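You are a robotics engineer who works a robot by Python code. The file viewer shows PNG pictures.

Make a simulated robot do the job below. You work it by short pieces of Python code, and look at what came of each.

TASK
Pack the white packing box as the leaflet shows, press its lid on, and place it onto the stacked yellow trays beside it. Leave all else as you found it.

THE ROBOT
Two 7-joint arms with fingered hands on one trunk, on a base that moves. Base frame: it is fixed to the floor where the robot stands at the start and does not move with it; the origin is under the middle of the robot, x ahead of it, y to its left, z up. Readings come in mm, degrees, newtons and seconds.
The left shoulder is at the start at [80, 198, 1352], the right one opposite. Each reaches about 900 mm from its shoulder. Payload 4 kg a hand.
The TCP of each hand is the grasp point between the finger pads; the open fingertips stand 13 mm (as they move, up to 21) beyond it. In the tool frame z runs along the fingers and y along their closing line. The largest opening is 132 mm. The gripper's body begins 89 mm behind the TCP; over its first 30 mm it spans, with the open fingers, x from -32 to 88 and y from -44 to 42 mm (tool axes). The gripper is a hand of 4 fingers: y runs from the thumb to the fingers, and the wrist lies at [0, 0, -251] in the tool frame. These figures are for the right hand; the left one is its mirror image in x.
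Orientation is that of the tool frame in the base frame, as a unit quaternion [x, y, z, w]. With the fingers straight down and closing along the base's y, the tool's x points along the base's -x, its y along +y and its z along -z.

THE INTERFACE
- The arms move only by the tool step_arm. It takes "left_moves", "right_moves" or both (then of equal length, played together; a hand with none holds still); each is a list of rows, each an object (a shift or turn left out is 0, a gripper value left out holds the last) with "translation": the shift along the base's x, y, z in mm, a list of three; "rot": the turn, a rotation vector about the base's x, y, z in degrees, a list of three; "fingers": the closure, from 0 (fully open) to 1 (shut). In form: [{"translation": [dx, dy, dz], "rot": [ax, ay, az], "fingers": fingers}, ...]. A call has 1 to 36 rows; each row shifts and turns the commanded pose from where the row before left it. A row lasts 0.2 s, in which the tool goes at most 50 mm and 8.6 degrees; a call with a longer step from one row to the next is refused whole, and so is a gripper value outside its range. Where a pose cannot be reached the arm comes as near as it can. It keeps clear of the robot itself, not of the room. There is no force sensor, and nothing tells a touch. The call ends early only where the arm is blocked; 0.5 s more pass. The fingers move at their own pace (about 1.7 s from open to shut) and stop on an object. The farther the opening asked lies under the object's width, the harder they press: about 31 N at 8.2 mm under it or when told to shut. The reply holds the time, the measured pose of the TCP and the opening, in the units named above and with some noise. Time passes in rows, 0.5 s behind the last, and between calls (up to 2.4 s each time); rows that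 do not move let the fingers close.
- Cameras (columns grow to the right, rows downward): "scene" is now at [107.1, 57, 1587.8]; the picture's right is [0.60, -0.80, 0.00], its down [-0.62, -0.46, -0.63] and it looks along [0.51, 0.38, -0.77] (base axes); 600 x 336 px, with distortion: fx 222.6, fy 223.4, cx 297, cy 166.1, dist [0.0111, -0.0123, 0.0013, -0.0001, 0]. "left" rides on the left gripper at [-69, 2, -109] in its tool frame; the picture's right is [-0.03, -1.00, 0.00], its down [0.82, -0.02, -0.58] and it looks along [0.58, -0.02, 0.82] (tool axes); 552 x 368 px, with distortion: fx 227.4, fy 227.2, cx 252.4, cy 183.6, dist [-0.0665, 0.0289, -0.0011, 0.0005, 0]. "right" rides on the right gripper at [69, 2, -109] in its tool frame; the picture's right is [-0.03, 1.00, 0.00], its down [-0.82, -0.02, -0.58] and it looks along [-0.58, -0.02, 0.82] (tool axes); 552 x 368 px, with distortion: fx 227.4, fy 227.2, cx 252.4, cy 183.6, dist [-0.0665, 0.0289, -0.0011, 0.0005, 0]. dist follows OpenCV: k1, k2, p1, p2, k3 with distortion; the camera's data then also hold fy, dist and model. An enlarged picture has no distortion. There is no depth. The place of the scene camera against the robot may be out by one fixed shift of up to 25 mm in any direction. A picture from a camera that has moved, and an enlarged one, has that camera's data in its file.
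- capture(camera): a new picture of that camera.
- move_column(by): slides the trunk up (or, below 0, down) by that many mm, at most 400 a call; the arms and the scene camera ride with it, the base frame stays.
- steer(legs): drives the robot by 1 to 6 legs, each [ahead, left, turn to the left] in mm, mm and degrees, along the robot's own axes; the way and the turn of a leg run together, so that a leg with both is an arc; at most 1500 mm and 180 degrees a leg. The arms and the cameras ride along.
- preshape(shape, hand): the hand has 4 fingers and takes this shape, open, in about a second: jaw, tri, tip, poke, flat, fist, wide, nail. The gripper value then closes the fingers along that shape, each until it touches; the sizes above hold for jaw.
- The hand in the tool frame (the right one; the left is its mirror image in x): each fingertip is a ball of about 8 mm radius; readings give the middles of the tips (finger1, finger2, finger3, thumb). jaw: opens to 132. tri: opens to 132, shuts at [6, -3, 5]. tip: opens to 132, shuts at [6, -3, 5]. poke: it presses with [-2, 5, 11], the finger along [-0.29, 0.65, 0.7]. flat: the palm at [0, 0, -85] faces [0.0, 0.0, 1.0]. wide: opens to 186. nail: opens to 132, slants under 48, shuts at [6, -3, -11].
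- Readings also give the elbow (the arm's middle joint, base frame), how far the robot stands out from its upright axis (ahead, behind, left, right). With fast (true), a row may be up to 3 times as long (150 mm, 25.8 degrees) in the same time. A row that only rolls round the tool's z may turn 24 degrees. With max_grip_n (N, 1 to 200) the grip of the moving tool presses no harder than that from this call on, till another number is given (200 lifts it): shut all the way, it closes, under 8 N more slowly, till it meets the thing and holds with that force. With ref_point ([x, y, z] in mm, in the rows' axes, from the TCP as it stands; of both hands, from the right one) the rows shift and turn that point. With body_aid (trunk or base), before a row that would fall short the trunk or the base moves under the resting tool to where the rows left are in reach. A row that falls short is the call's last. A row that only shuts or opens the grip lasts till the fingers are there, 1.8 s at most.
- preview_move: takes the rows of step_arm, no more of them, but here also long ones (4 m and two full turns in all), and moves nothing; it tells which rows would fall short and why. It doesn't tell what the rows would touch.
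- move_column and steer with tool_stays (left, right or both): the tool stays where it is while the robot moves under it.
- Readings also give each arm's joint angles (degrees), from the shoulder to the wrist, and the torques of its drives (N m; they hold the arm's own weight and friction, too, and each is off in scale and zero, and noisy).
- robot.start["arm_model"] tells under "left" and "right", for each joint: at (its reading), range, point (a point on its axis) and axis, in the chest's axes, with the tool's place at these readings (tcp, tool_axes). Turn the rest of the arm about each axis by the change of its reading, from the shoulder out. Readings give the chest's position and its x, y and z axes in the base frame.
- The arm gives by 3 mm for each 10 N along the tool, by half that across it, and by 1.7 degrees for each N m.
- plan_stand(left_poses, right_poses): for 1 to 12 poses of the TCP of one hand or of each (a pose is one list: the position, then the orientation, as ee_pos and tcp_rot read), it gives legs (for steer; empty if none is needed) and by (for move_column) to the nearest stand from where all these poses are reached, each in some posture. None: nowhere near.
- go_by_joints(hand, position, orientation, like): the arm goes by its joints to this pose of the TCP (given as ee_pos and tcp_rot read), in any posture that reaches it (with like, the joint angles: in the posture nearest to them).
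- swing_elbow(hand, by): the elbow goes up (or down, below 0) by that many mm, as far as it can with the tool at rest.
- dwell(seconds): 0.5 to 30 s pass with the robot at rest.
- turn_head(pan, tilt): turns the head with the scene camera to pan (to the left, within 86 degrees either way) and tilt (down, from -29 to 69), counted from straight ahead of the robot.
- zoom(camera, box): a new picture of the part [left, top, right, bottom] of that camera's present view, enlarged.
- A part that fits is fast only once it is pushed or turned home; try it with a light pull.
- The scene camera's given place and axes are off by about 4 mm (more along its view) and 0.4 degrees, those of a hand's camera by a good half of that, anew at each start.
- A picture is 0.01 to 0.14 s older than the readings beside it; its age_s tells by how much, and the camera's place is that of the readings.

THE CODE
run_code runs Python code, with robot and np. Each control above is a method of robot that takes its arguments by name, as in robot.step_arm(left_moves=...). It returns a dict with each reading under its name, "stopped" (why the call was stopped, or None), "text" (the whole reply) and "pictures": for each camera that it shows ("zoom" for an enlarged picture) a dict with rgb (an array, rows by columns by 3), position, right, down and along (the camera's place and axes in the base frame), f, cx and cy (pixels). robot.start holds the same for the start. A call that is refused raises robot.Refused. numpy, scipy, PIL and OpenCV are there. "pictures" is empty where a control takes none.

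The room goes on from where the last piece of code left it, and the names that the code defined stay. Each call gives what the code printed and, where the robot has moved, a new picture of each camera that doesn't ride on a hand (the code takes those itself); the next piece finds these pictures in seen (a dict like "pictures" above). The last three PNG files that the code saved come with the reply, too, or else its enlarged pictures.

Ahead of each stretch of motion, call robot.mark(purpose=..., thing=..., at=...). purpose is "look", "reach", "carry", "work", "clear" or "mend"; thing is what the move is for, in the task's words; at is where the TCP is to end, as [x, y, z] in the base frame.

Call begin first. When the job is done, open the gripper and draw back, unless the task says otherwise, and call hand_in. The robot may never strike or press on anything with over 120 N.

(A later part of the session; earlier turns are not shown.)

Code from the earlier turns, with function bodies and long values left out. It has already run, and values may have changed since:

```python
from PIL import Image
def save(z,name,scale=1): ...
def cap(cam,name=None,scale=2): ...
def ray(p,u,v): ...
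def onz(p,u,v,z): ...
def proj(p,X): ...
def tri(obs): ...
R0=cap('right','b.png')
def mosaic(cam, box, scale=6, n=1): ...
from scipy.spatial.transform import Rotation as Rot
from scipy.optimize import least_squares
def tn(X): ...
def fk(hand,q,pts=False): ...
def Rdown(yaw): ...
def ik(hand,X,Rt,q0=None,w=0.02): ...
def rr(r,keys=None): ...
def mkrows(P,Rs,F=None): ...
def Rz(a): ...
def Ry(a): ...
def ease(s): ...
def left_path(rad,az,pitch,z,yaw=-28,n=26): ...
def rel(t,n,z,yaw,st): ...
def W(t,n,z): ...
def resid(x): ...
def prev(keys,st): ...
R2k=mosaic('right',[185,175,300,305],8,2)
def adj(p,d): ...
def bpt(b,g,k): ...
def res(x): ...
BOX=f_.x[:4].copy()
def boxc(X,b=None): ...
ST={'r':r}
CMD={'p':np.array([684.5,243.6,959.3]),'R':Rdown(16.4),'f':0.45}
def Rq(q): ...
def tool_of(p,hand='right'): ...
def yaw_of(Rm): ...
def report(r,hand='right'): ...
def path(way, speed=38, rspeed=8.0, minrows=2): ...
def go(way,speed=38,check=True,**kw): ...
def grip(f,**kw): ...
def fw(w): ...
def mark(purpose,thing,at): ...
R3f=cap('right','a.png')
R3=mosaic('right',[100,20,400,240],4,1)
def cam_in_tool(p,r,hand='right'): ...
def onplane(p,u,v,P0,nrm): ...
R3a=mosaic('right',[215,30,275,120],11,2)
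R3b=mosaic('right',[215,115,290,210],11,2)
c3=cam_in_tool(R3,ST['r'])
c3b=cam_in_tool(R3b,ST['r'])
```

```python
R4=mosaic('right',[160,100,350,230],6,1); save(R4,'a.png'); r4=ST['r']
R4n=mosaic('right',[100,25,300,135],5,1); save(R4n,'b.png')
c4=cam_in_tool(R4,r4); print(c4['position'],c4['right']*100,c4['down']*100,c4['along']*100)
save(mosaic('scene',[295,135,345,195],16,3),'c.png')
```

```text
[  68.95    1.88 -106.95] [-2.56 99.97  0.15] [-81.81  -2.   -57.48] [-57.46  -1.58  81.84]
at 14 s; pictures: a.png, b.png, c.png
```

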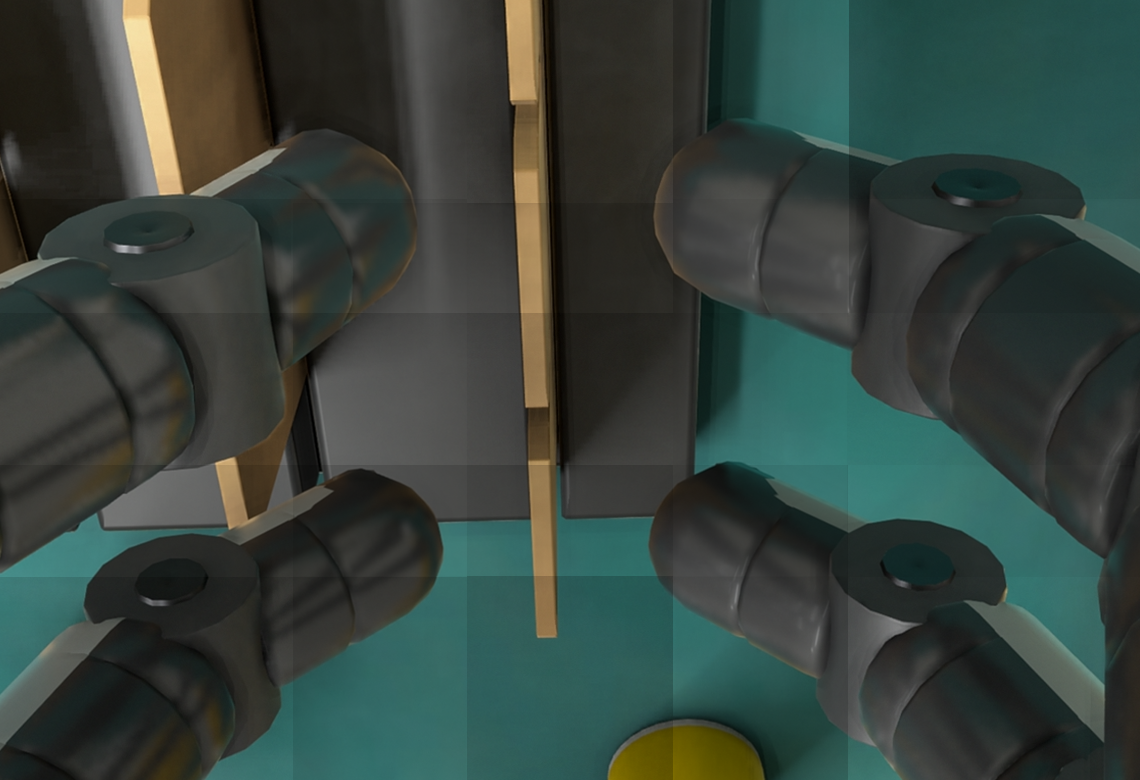

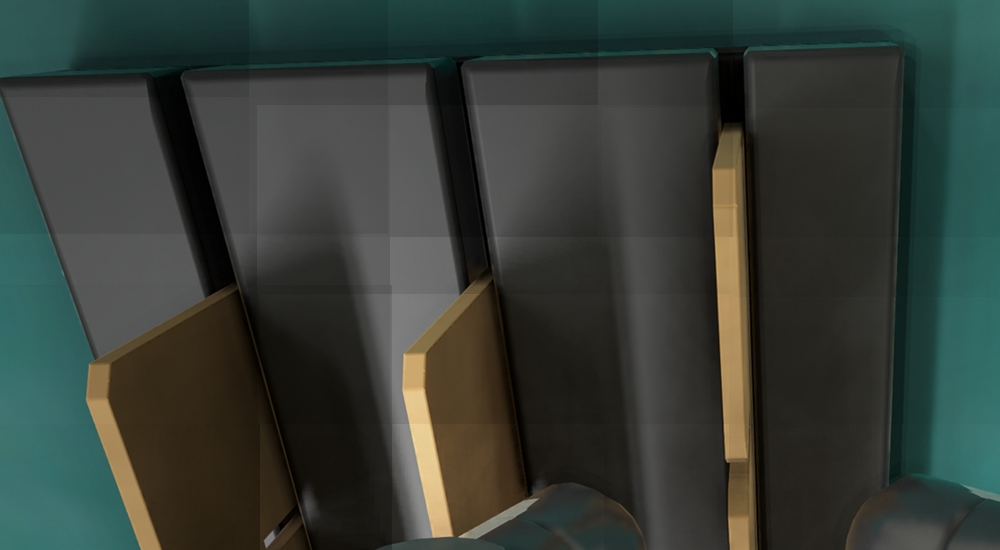

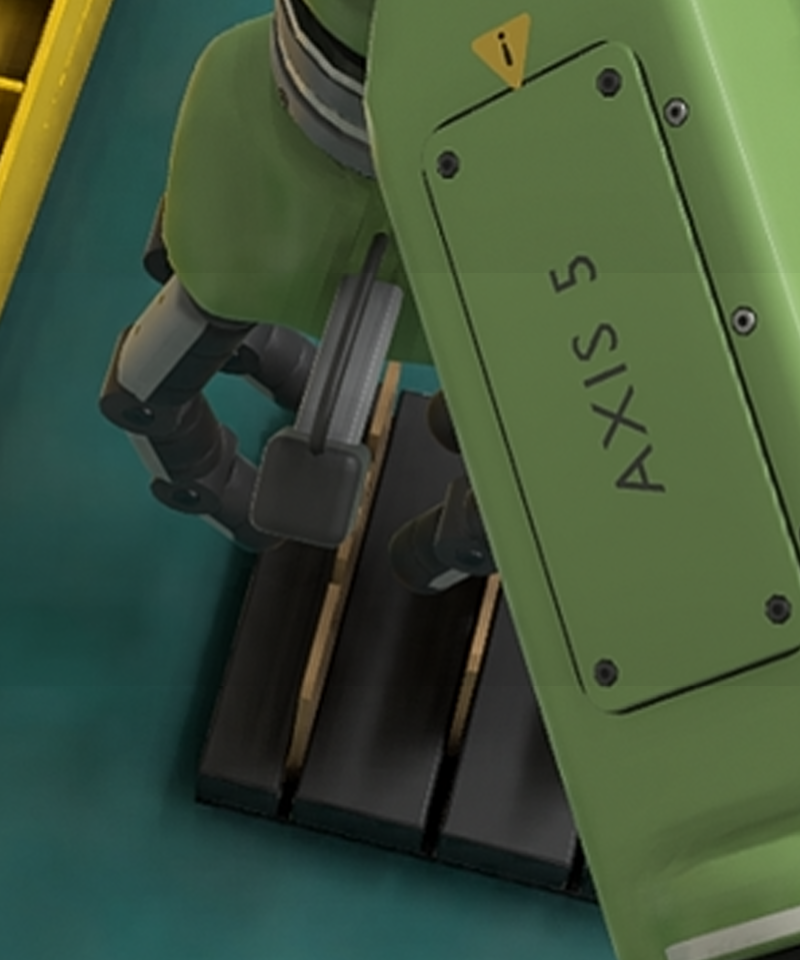

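```python
cs=[cam_in_tool(R0,robot.start),cam_in_tool(R3,dict(right_tcp_rot=[-0.147,0.989,0,0],right_ee_pos=[845.3,306.7,892.4])),c4]
for c in cs: print(c['position'],c['right']*100,c['down']*100,c['along']*100)
al=np.array([-0.577,-0.0152,0.8167]); al/=np.linalg.norm(al); ri=np.array([-0.0258,1,0.0004]); ri-=al*(ri@al); ri/=np.linalg.norm(ri)
CT0=dict(position=np.array([69.2,1.9,-109.]),right=ri,down=np.cross(al,ri),along=al)
def tcam(p,C=None):
    return dict(p,**(CT if C is None else C))
CT=CT0
c=tcam(R4)
tips=np.array([[18,19.2,4.7],[-18,19.2,4.7],[-18,-19.1,4.7],[18,-19.1,4.7]])
px=[(742,207),(726,538),(366,545),(328,217)]
print(proj(c,tips),px)
for X,(u,v) in zip(tips,px): print(onplane(c,u,v,[0,0,4.7],np.array([0,0,1.])))
for nm,a,b in [('finger dip',(978,187),(917,566)),('thumb dip',(148,230),(171,580))]:
    X,e=tri([(c,*a),(dict(c,position=c['position']+[36,0,0]),*b)]); print(nm,X,e)
zt=890.3-876.5
print('divider in tool',[onplane(c,u,v,[0,0,zt],np.array([0,0,1.])) for u,v in [(523,102),(537,407),(546,637)]],onplane(tcam(R4n),726,205,[0,0,zt],np.array([0,0,1.])))
```

```text
[  69.48    1.9  -110.54] [-2.62 99.97  0.04] [-81.68  -2.12 -57.66] [-57.64  -1.54  81.71]
[  69.44    1.25 -108.1 ] [-2.47 99.96 -0.04] [-81.68  -2.04 -57.67] [-57.65  -1.39  81.7 ]
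[  68.95    1.88 -106.95] [-2.56 99.97  0.15] [-81.81  -2.   -57.48] [-57.46  -1.58  81.84]
[[762.85 231.41]
 [741.42 551.29]
 [376.57 558.68]
 [336.15 241.57]] [(742, 207), (726, 538), (366, 545), (328, 217)]
[20.37 17.21  4.7 ]
[-16.22  17.5    4.7 ]
[-16.17 -20.02   4.7 ]
[ 20.37 -19.55   4.7 ]
finger dip [ 28.62  32.59 -11.85] [0.0, 0.0]
thumb dip [ 24.21 -34.75  -5.89] [2.4, 2.4]
divider in tool [array([27.18, -2.1 , 13.8 ]), array([-5.35, -1.9 , 13.8 ]), array([-37.18,  -1.89,  13.8 ])] [52.25 -2.07 13.8 ]
at 14 s; pictures: none, as the robot has not moved
```

```python
CT=dict(CT0,position=CT0['position']+[0,1.2,0])
r=go([(CMD['p']+W(4,-0.6,-15.7),None,None)],speed=8,minrows=3)
r=grip(1.0)
R5f=cap('right','a.png'); r5=r
```

```text
stopped None t 14.5 pos [845.7 306.6 874.4] tn [897.95  53.78 874.4 ] box [ 153.14 -200.59   53.53] yaw 16.91 z-axis [0.11 0.02] w 21.5 cmd-diff [0.36 0.72 0.1 ]
  tips [[18.3, 19.5, 4.8], [-17.7, 19.0, 4.4], [-17.2, -17.7, 4.8], [18.2, -19.1, 4.5]] q [-2.0, -17.7, 56.9, 65.2, 132.0, 131.6, 73.5] tq [-1.93, 8.17, 11.67, 6.0, 0.01, -0.1, 0.04] chest [389.6, 95.0, 1352.4]
stopped None t 15.8 pos [846.3 306.4 872.9] tn [898.47  53.42 872.9 ] box [ 153.65 -200.96   52.03] yaw 16.91 z-axis [0.1  0.13] w 0.2 cmd-diff [ 0.96  0.52 -1.4 ]
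  tips [[18.6, 6.8, 5.2], [-17.7, 7.3, 4.4], [-17.6, -6.6, 5.5], [18.0, -7.6, 5.2]] q [-1.9, -17.7, 56.8, 65.2, 132.1, 131.4, 73.6] tq [-1.34, 8.12, 13.03, 7.02, 0.15, -0.04, 0.05] chest [389.6, 94.8, 1352.3]
at 16 s; pictures: scene, a.png
```

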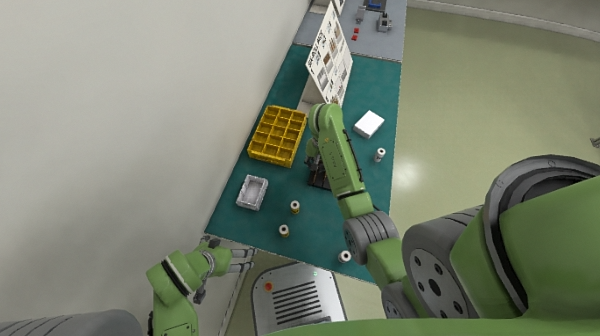

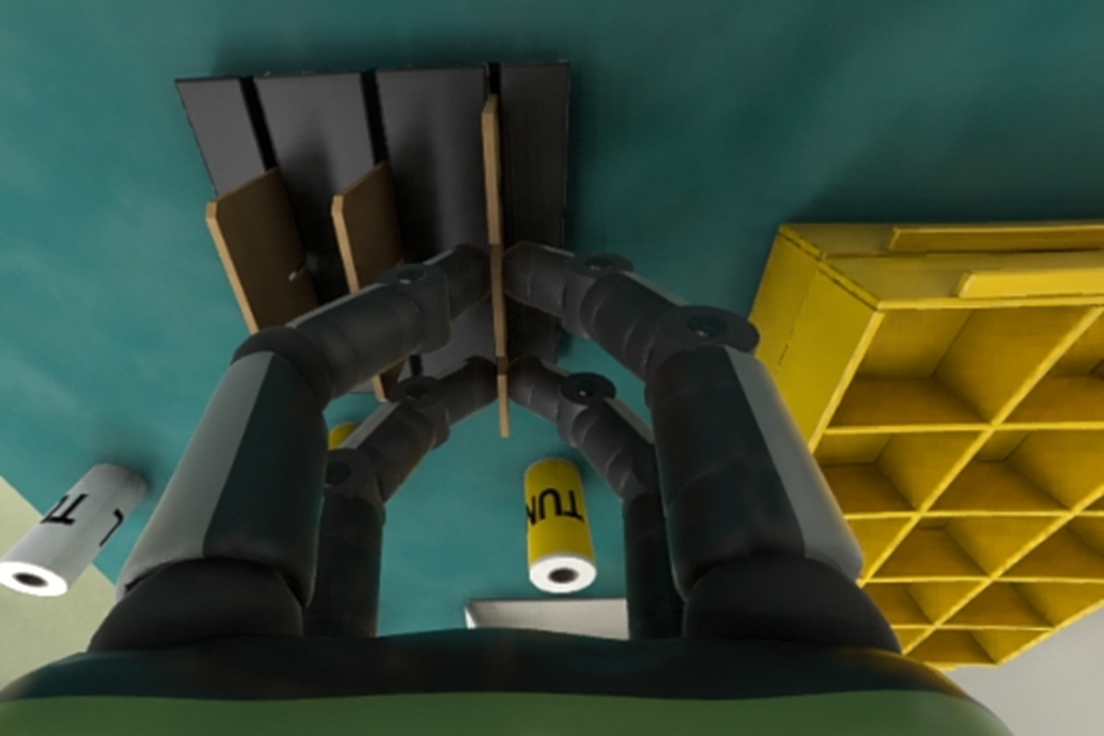

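```python
R5=mosaic('right',[200,25,300,230],6,1)
def B(x,y,z,b=None):
    b=BOX if b is None else b
    return b[:3]+Rz(b[3])@np.array([x,y,z])
p0=CMD['p'].copy(); tgt=B(12.4,0,45.2+9+49)
mark('carry','long divider',B(12.4,0,54))
r=go([(p0+[0,0,28],None,None),(p0+W(-8,8,66),None,None),(B(25,-40,123),None,None),(tgt,Rdown(17.35),None)],speed=28)
R6f=cap('right','a.png'); r6=r
R6=mosaic('right',[170,20,340,240],6,1); save(R6,'b.png')
L6=mosaic('left',[220,190,300,335],8,2); save(L6,'c.png')
```

```text
stopped None t 19.5 pos [652.7 455.1 923.3] tn [755.08 250.98 923.3 ] box [ 13.13  -1.34 102.43] yaw 17.36 z-axis [-0.15  0.21] w 0.2 cmd-diff [ 1.1  -1.06 -0.77]
  tips [[17.9, 5.9, 5.2], [-17.5, 5.6, 4.7], [-18.6, -5.5, 3.2], [17.7, -4.7, 5.1]] q [-35.2, -3.0, 52.5, 60.3, 125.1, 141.5, 99.3] tq [-1.37, 11.93, 14.03, 7.0, 0.04, 0.07, -0.03] chest [387.7, 96.3, 1355.9]
at 20 s; pictures: scene, a.png, b.png, c.png
```

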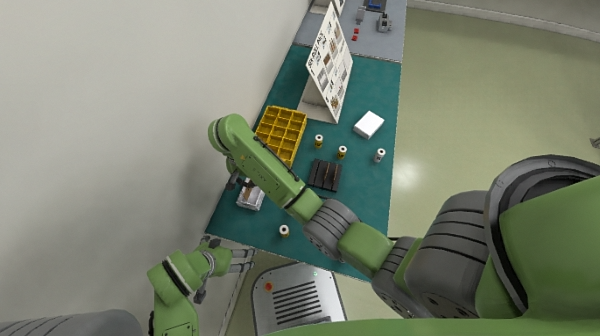

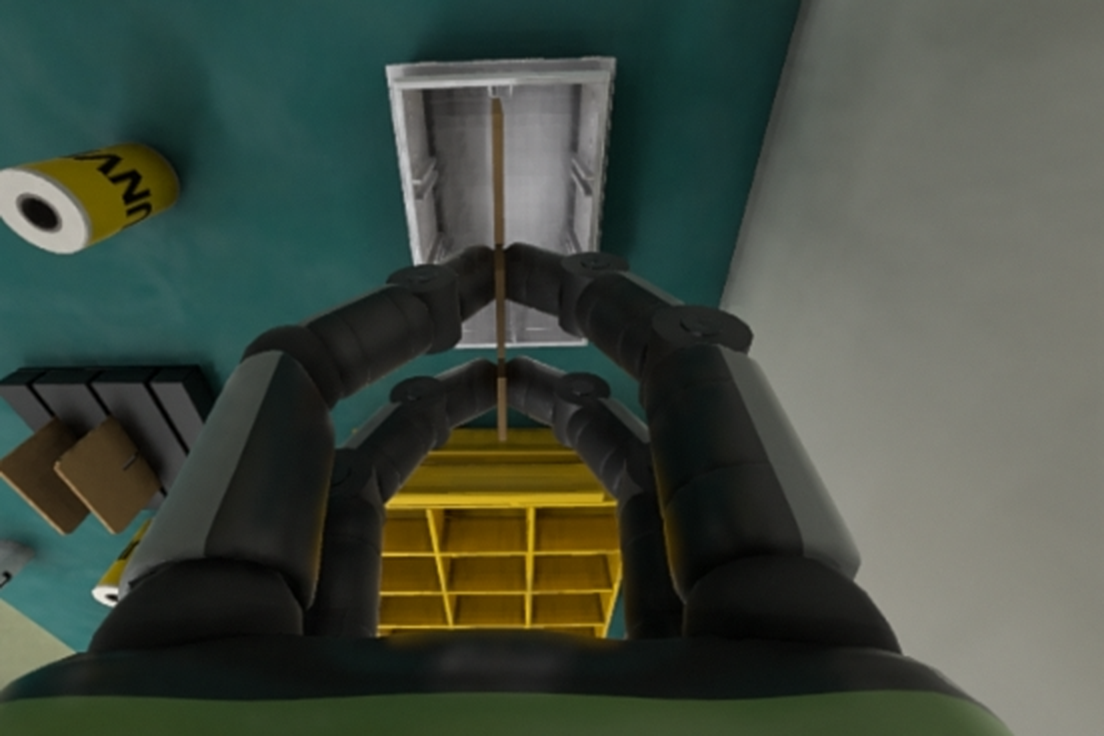

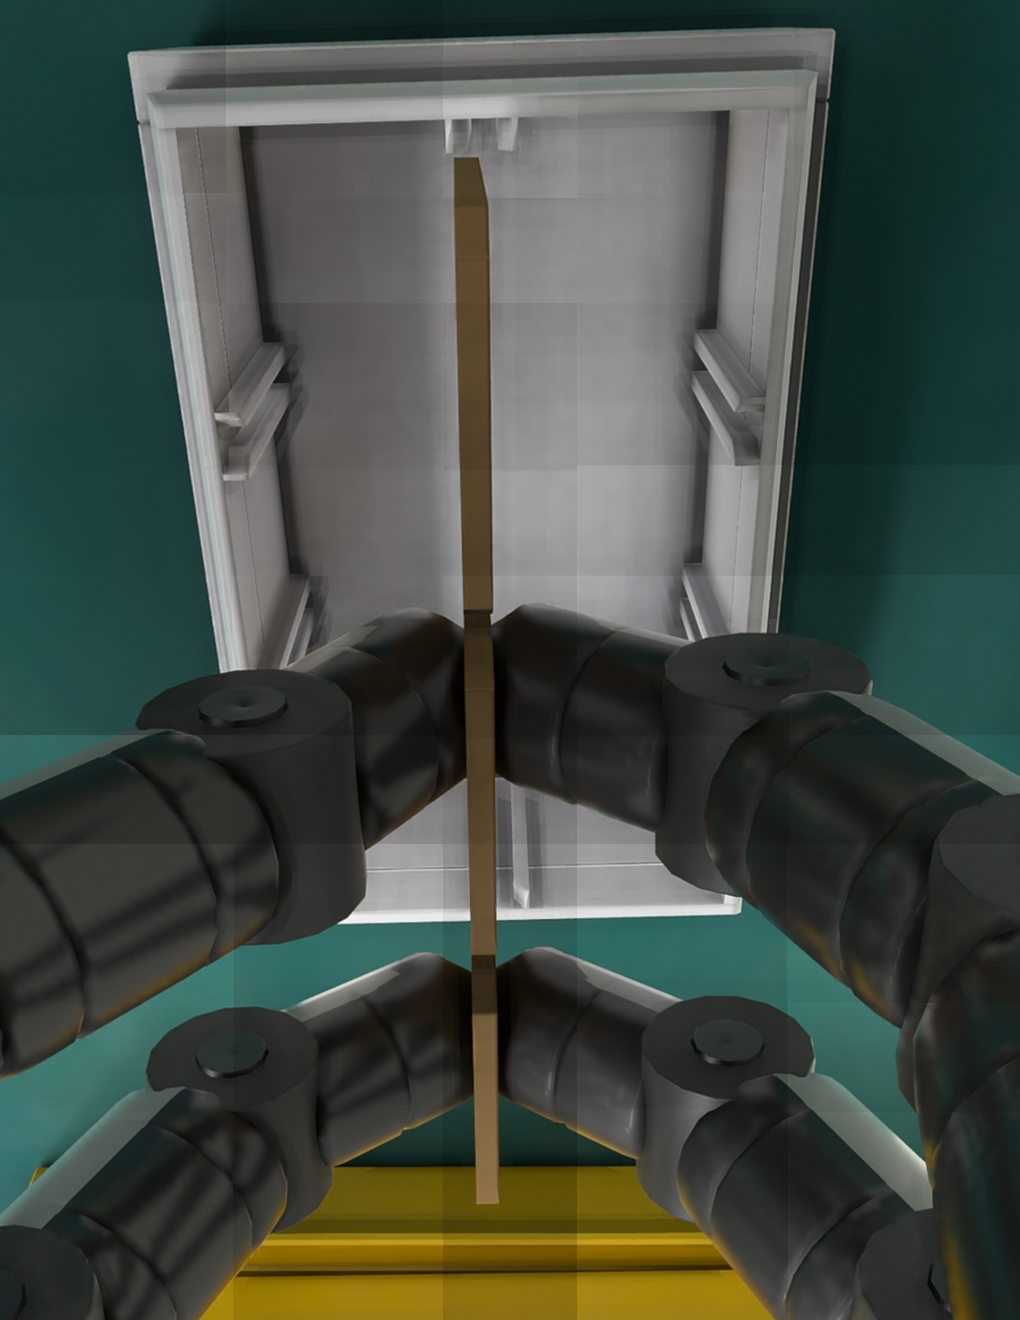

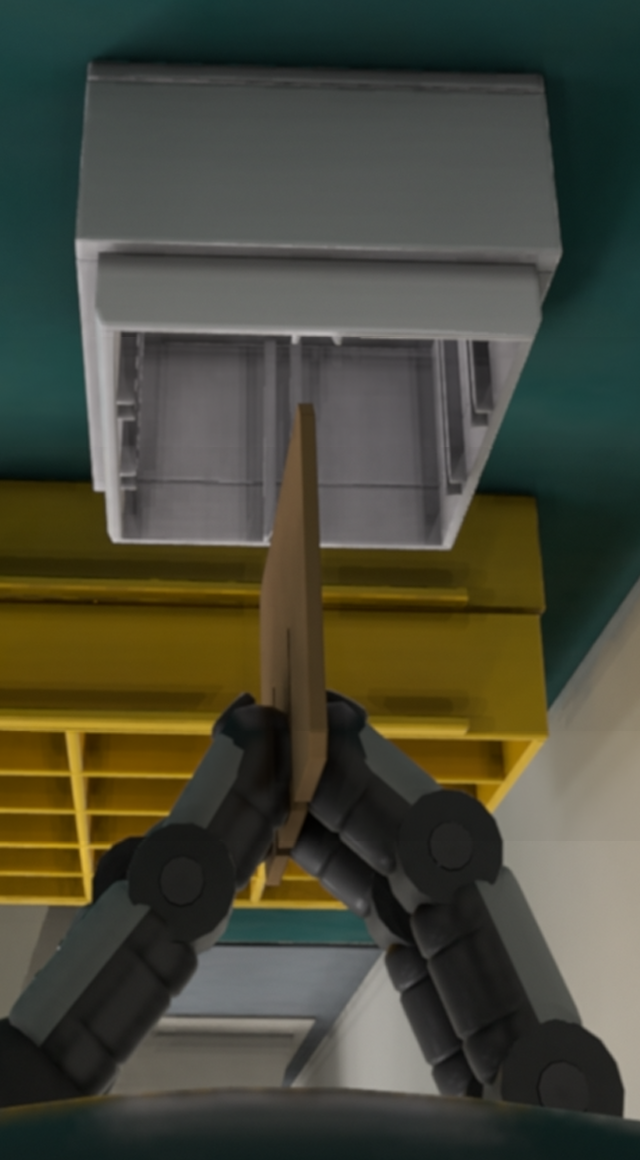

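```python
G=np.array([108.5,75.9,95.75,62.9,33.0,45.2,4.0])
def lp(k):
    return bpt(np.zeros(4),G,k) if isinstance(k[0],str) else np.array(k,float)
def locate(p,obs,sig=(3,3,3,.25,.25,.6),b=None,px=0.15):
    # adjust the camera's pose so the box model (pose b) fits the picture; returns the camera in box coordinates
    b=BOX if b is None else b; Rm=Rz(-b[3])
    q=dict(p,position=Rm@(p['position']-b[:3]),right=Rm@p['right'],down=Rm@p['down'],along=Rm@p['along'])
    Xs=np.array([lp(k) for k,u,v in obs]); uv=np.array([(u,v) for k,u,v in obs])
    sc=np.linalg.norm(Xs-q['position'],axis=1)[:,None]/p['f']
    f=least_squares(lambda d:np.r_[((proj(adj(q,d),Xs)-uv)*sc/px).ravel(),d/np.array(sig)],np.zeros(6))
    print('cam adj',f.x,'max resid mm %.2f'%(np.abs(f.fun[:-6]).max()*px))
    return adj(q,f.x)
c6=locate(R6,[(('in',-1,-1),175,129),(('in',-1,1),789,107),(('sh',-1,-1),128,52),(('sh',-1,1),835,29),(('in',1,1),727,899)])
print('cam in box',c6['position'])
print('ribs',[onz(c6,u,v,45) for u,v in [(449,150),(513,147),(219,413),(224,478),(765,407),(757,463),(527,905)]])
l6=locate(L6,[(('bo',-1,-1),91,62),(('bo',-1,1),543,75),(('sh',-1,-1),77,239),(('sh',-1,1),562,250),(('in',-1,-1),120,332),(('in',-1,1),519,339),(('in',1,-1),122,538),(('in',1,1),441,543)])
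for nm,a,b in [('bot',(466,158),(306,404)),('cham',(471,206),(317,730)),('top_n',(473,258),(313,757)),('s1n',(478,610),(299,802)),('far',(487,1203),(274,884))]:
    print(nm,*tri([(c6,*a),(l6,*b)]))
```

```text
cam adj [ 1.    0.62  0.3   0.1  -0.19 -0.26] max resid mm 0.24
cam in box [-56.9    0.6  210.83]
ribs [array([-45.13,  -3.53,  45.  ]), array([-45.19,   3.13,  45.  ]), array([-20.09, -31.24,  45.  ]), array([-12.84, -31.72,  45.  ]), array([-18.76,  31.51,  45.  ]), array([-12.55,  31.1 ,  45.  ]), array([47.87,  3.06, 45.  ])]
cam adj [-1.96 -2.77  0.29  0.34 -0.17  0.4 ] max resid mm 0.40
bot [-45.13  -1.89  55.42] [0.2, 0.2]
cham [-45.85  -1.06 102.83] [0.3, 0.3]
top_n [-42.99  -1.23 105.66] [0.5, 0.5]
s1n [-18.43  -1.64 106.43] [0.4, 0.4]
far [ 45.78  -2.37 106.88] [0.3, 0.3]
at 20 s; pictures: none, as the robot has not moved
```

```python
def corrected(center_box,shift_box,rot_box_deg):
    Rb=Rz(BOX[3]); C=B(*center_box); dR=Rot.from_rotvec(np.radians(Rb@np.array(rot_box_deg,float))).as_matrix()
    return C+dR@(CMD['p']-C)+Rb@np.array(shift_box,float), dR@CMD['R']
p,Rm=corrected((1.75,-2.15,80),(-1.75,2.15,-6.5),(0.7,0.6,0.7))
r=go([(p,Rm,None)],minrows=3)
R7=mosaic('right',[170,20,340,240],6,1); save(R7,'b.png')
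L7=mosaic('left',[220,190,300,335],8,2); save(L7,'c.png')
```

```text
stopped None t 20.5 pos [648.9 457.  917.7] tn [751.97 253.88 917.7 ] box [10.07  1.6  96.83] yaw 17.83 z-axis [-0.59  0.83] w 0.2 cmd-diff [-0.65 -0.61  0.22]
  tips [[17.9, 5.9, 5.2], [-17.5, 5.6, 4.7], [-18.6, -5.5, 3.2], [17.7, -4.7, 5.1]] q [-35.2, -2.7, 50.8, 61.4, 127.2, 139.5, 100.4] tq [-1.5, 11.28, 13.71, 7.3, 0.15, -0.04, 0.07] chest [387.7, 96.2, 1355.9]
at 21 s; pictures: scene, b.png, c.png
```

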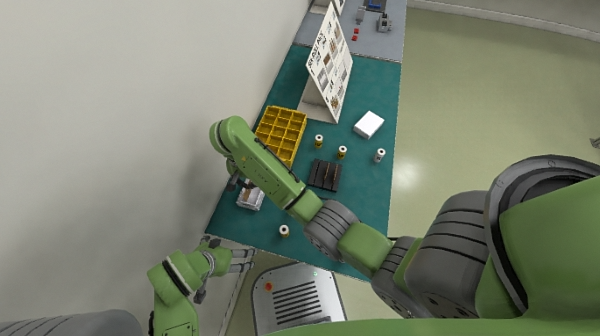

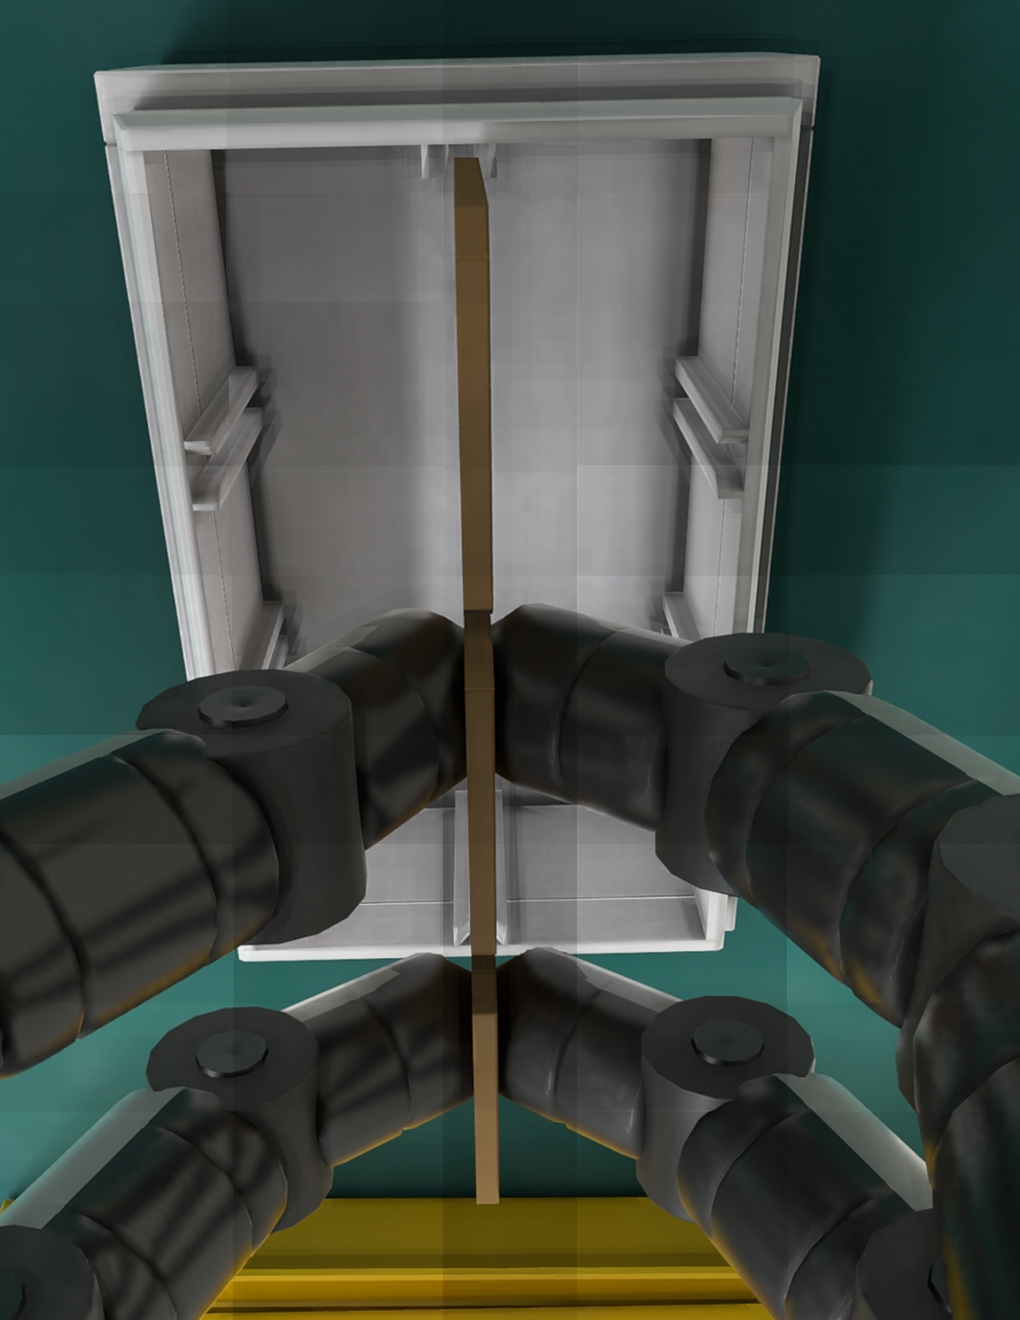

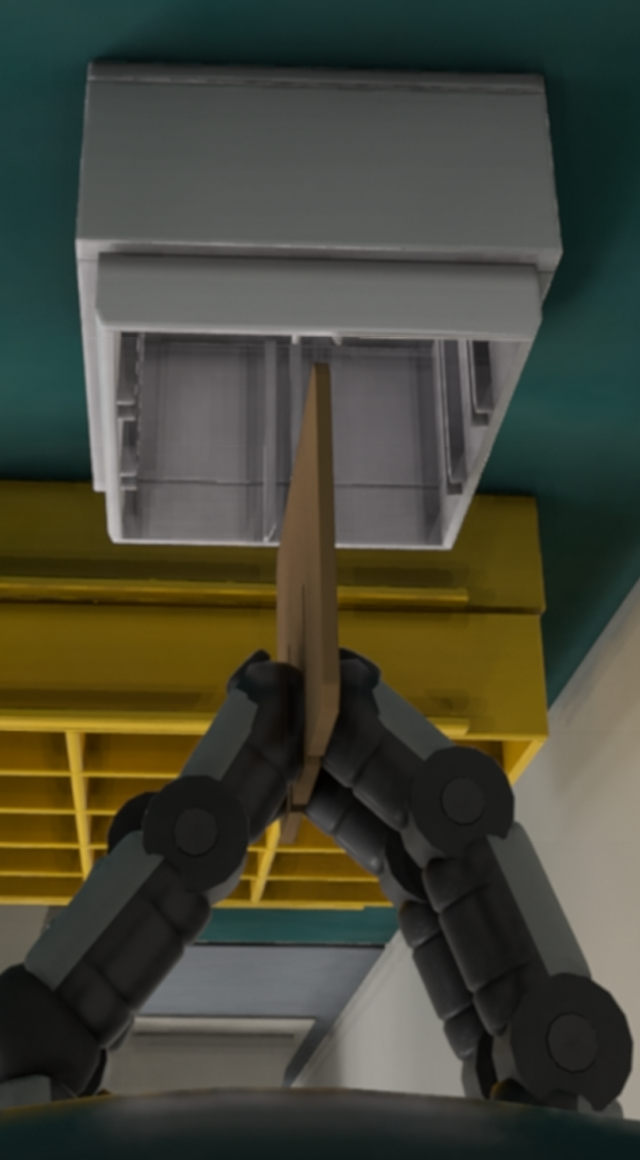

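```python
c7=locate(R7,[(('in',-1,-1),143,151),(('in',-1,1),775,137),(('sh',-1,-1),95,72),(('sh',-1,1),820,56),(('in',1,1),708,937)])
l7=dict(l6,rgb=L7['rgb'])
D7={}
for nm,a,b in [('bot',(466,158),(321,364)),('cham',(471,206),(331,684)),('top_n',(473,258),(328,711)),('s1n',(478,610),(314,756)),('far',(487,1203),(290,842))]:
    D7[nm],e=tri([(c7,*a),(l7,*b)]); print(nm,D7[nm],e)
```

```text
cam adj [ 0.92  0.37  0.34  0.11 -0.15 -0.13] max resid mm 0.19
bot [-46.94   0.39  49.63] [0.2, 0.2]
cham [-47.36   0.77  97.13] [0.2, 0.2]
top_n [-44.51   0.67  99.99] [0.4, 0.4]
s1n [-19.94   0.46 100.35] [0.3, 0.3]
far [ 44.16   0.36 100.38] [0.4, 0.4]
at 21 s; pictures: none, as the robot has not moved
```

```python
mark('work','long divider',CMD['p']+[0,0,-44])
p0=CMD['p']+Rz(BOX[3])@np.array([0,-0.4,0])
r=go([(p0+[0,0,-3],None,None),(p0+[0,0,-44],None,None)],speed=7)
R8=mosaic('right',[150,20,360,250],5,1); save(R8,'b.png')
L8=mosaic('left',[220,190,300,300],9,2); save(L8,'c.png')
```

```text
stopped None t 22.4 pos [648.9 456.3 873.4] tn [751.77 253.21 873.4 ] box [ 9.86  0.94 52.53] yaw 17.83 z-axis [-0.8   0.69] w 0.2 cmd-diff [-0.77 -0.93 -0.08]
  tips [[17.9, 5.9, 5.2], [-17.5, 5.6, 4.7], [-18.6, -5.5, 3.2], [17.7, -4.7, 5.1]] q [-35.1, -0.8, 42.3, 62.7, 133.7, 130.2, 106.8] tq [-1.75, 11.1, 13.2, 7.06, 0.12, 0.0, 0.07] chest [387.7, 96.2, 1355.9]
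at 22 s; pictures: scene, b.png, c.png
```

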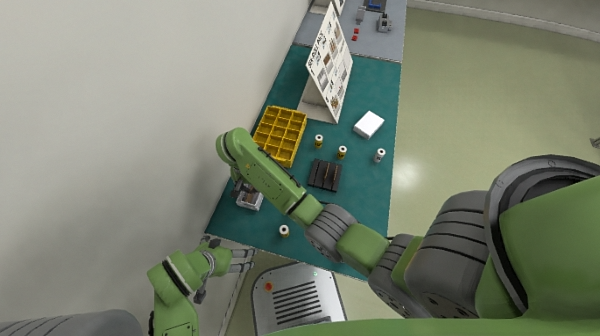

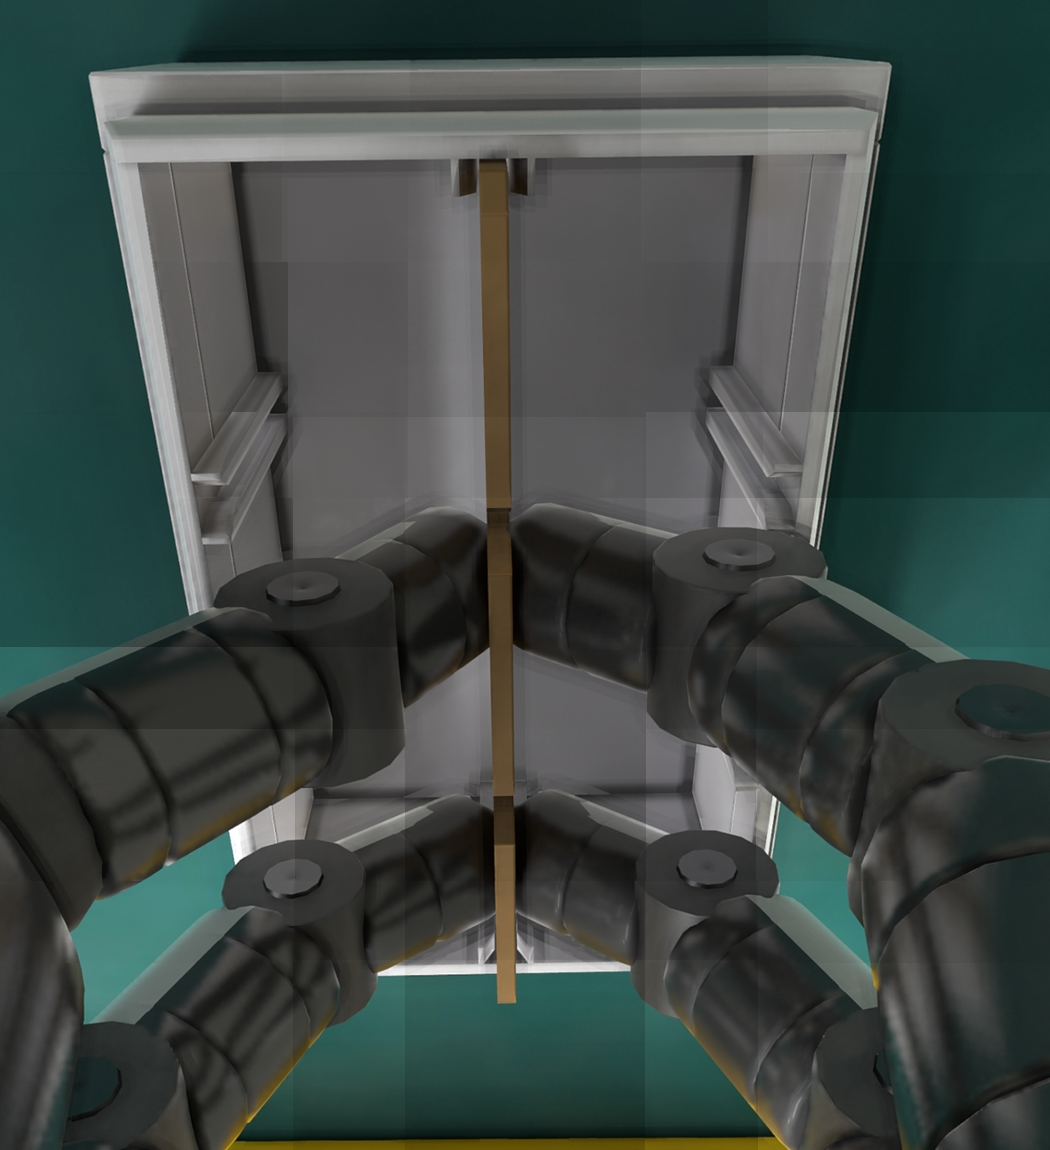

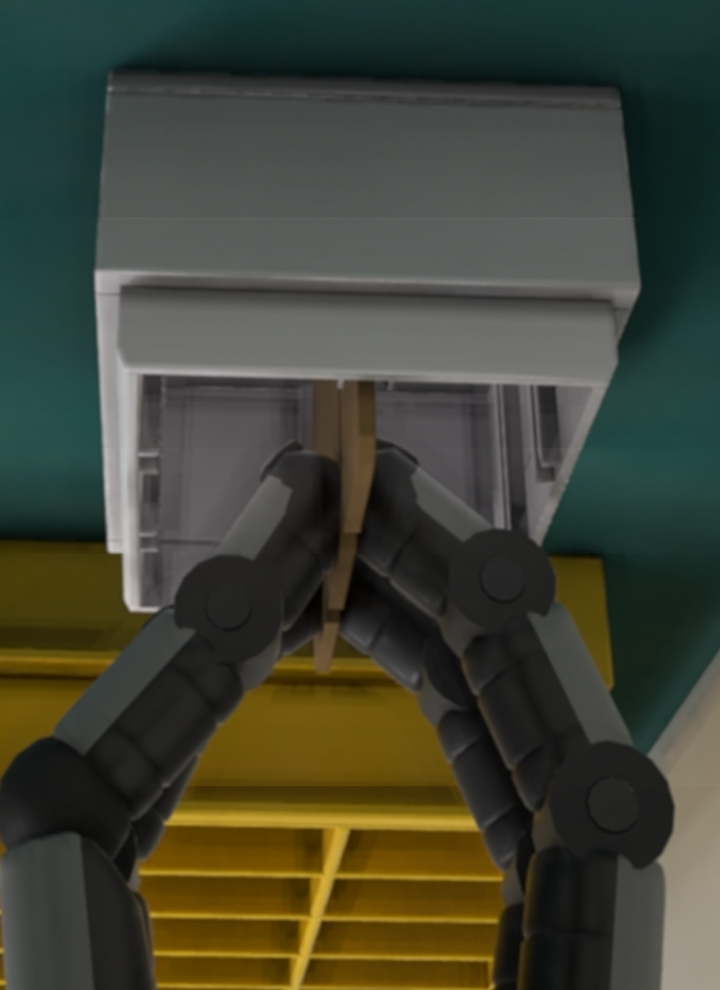

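```python
c8=locate(R8,[(('in',-1,-1),138,163),(('in',-1,1),846,154),(('sh',-1,-1),89,73),(('sh',-1,1),891,62)])
r=go([(CMD['p']+[0,0,-2.5],None,None)],minrows=2)
R9=mosaic('right',[150,20,360,250],5,1); save(R9,'b.png')
L9=mosaic('left',[220,190,300,300],9,2); save(L9,'c.png')
```

```text
cam adj [ 0.49 -0.64 -0.19 -0.01 -0.06  0.29] max resid mm 0.09
stopped None t 23.2 pos [650.3 456.9 871.6] tn [753.29 253.39 871.6 ] box [11.37  1.09 50.73] yaw 17.94 z-axis [-0.73  0.93] w 0.2 cmd-diff [ 0.63 -0.33  0.62]
  tips [[17.9, 5.9, 5.2], [-17.5, 5.6, 4.7], [-18.6, -5.5, 3.2], [17.7, -4.7, 5.1]] q [-35.1, -0.7, 42.0, 62.8, 134.0, 129.7, 107.1] tq [-2.0, 10.28, 11.86, 5.95, 0.26, 0.27, -0.07] chest [387.7, 95.8, 1355.9]
at 23 s; pictures: scene, b.png, c.png
```

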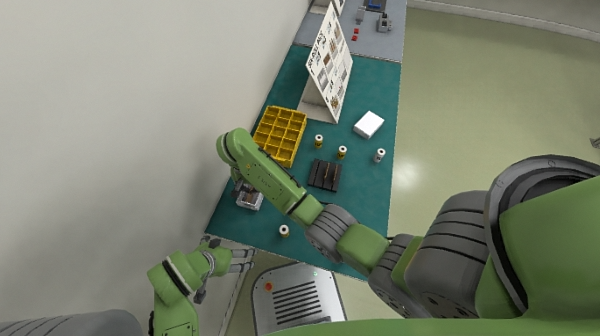

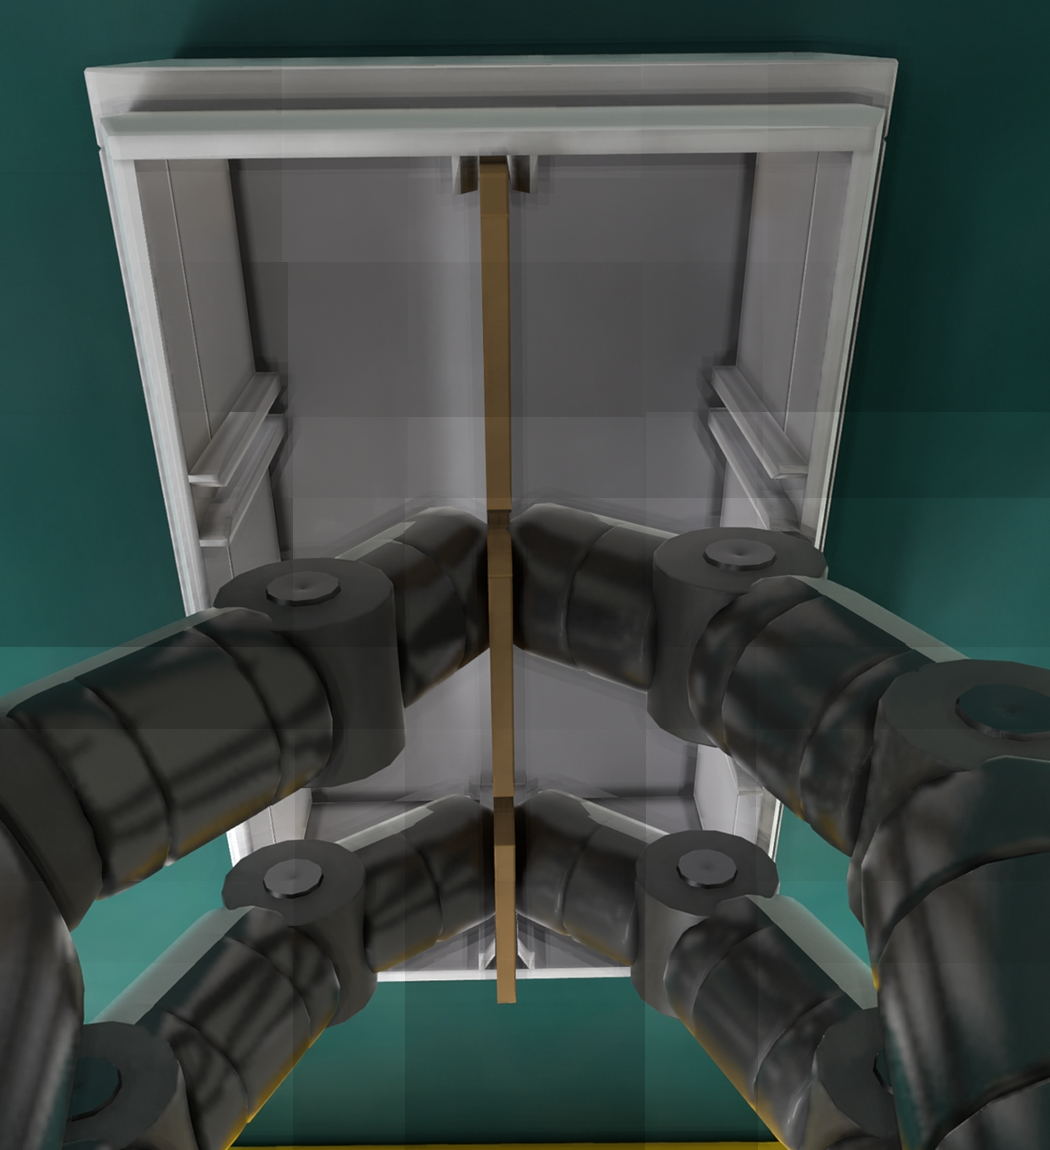

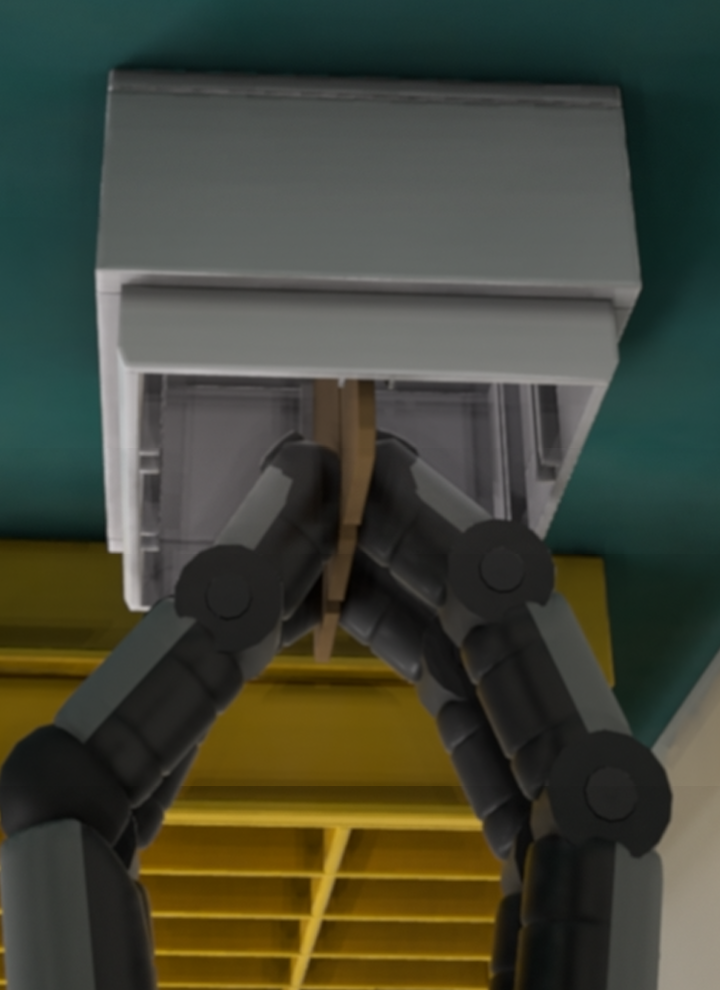

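```python
mark('clear','long divider',CMD['p']+[0,0,30])
r=grip(fw(22))
tgt=W(887,19.4,873.6); mark('reach','short divider',tgt)
p0=CMD['p'].copy()
r=go([(p0+[0,0,26],None,None),(W(800,150,925),Rdown(17.3),None),(W(875,28,915),None,None),(tgt+[0,0,20],None,None),(tgt,None,None)],speed=30)
R10=mosaic('right',[150,20,360,250],5,1); save(R10,'b.png')
S10=mosaic('scene',[230,168,275,216],20,3); save(S10,'a.png')
L10=mosaic('left',[220,190,300,300],9,2); save(L10,'c.png')
```

```text
stopped None t 24.6 pos [649.  457.5 870.9] tn [752.21 254.33 870.9 ] box [10.31  2.05 50.03] yaw 17.83 z-axis [-0.48  0.85] w 22.9 cmd-diff [-0.67  0.27 -0.08]
  tips [[17.8, 18.8, 4.8], [-18.6, 19.2, 5.1], [-17.7, -18.7, 4.3], [17.5, -18.7, 5.3]] q [-35.2, -0.6, 41.8, 62.6, 134.1, 129.5, 107.2] tq [-1.49, 11.8, 13.13, 6.82, 0.1, 0.03, 0.03] chest [387.7, 96.1, 1355.9]
stopped None t 27.7 pos [845.9 268.8 875.2] tn [887.41  17.48 875.2 ] box [ 142.07 -236.73   54.33] yaw 17.36 z-axis [-0.03  0.23] w 23.1 cmd-diff [ 0.94 -1.72  1.6 ]
  tips [[17.8, 18.8, 4.8], [-18.6, 19.2, 5.1], [-18.2, -17.6, 5.1], [17.5, -18.7, 5.3]] q [2.1, -23.6, 57.5, 71.3, 131.5, 132.7, 68.3] tq [-1.48, 6.58, 11.67, 6.68, 0.1, 0.05, 0.05] chest [389.8, 94.6, 1355.9]
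at 28 s; pictures: scene, b.png, a.png, c.png
```

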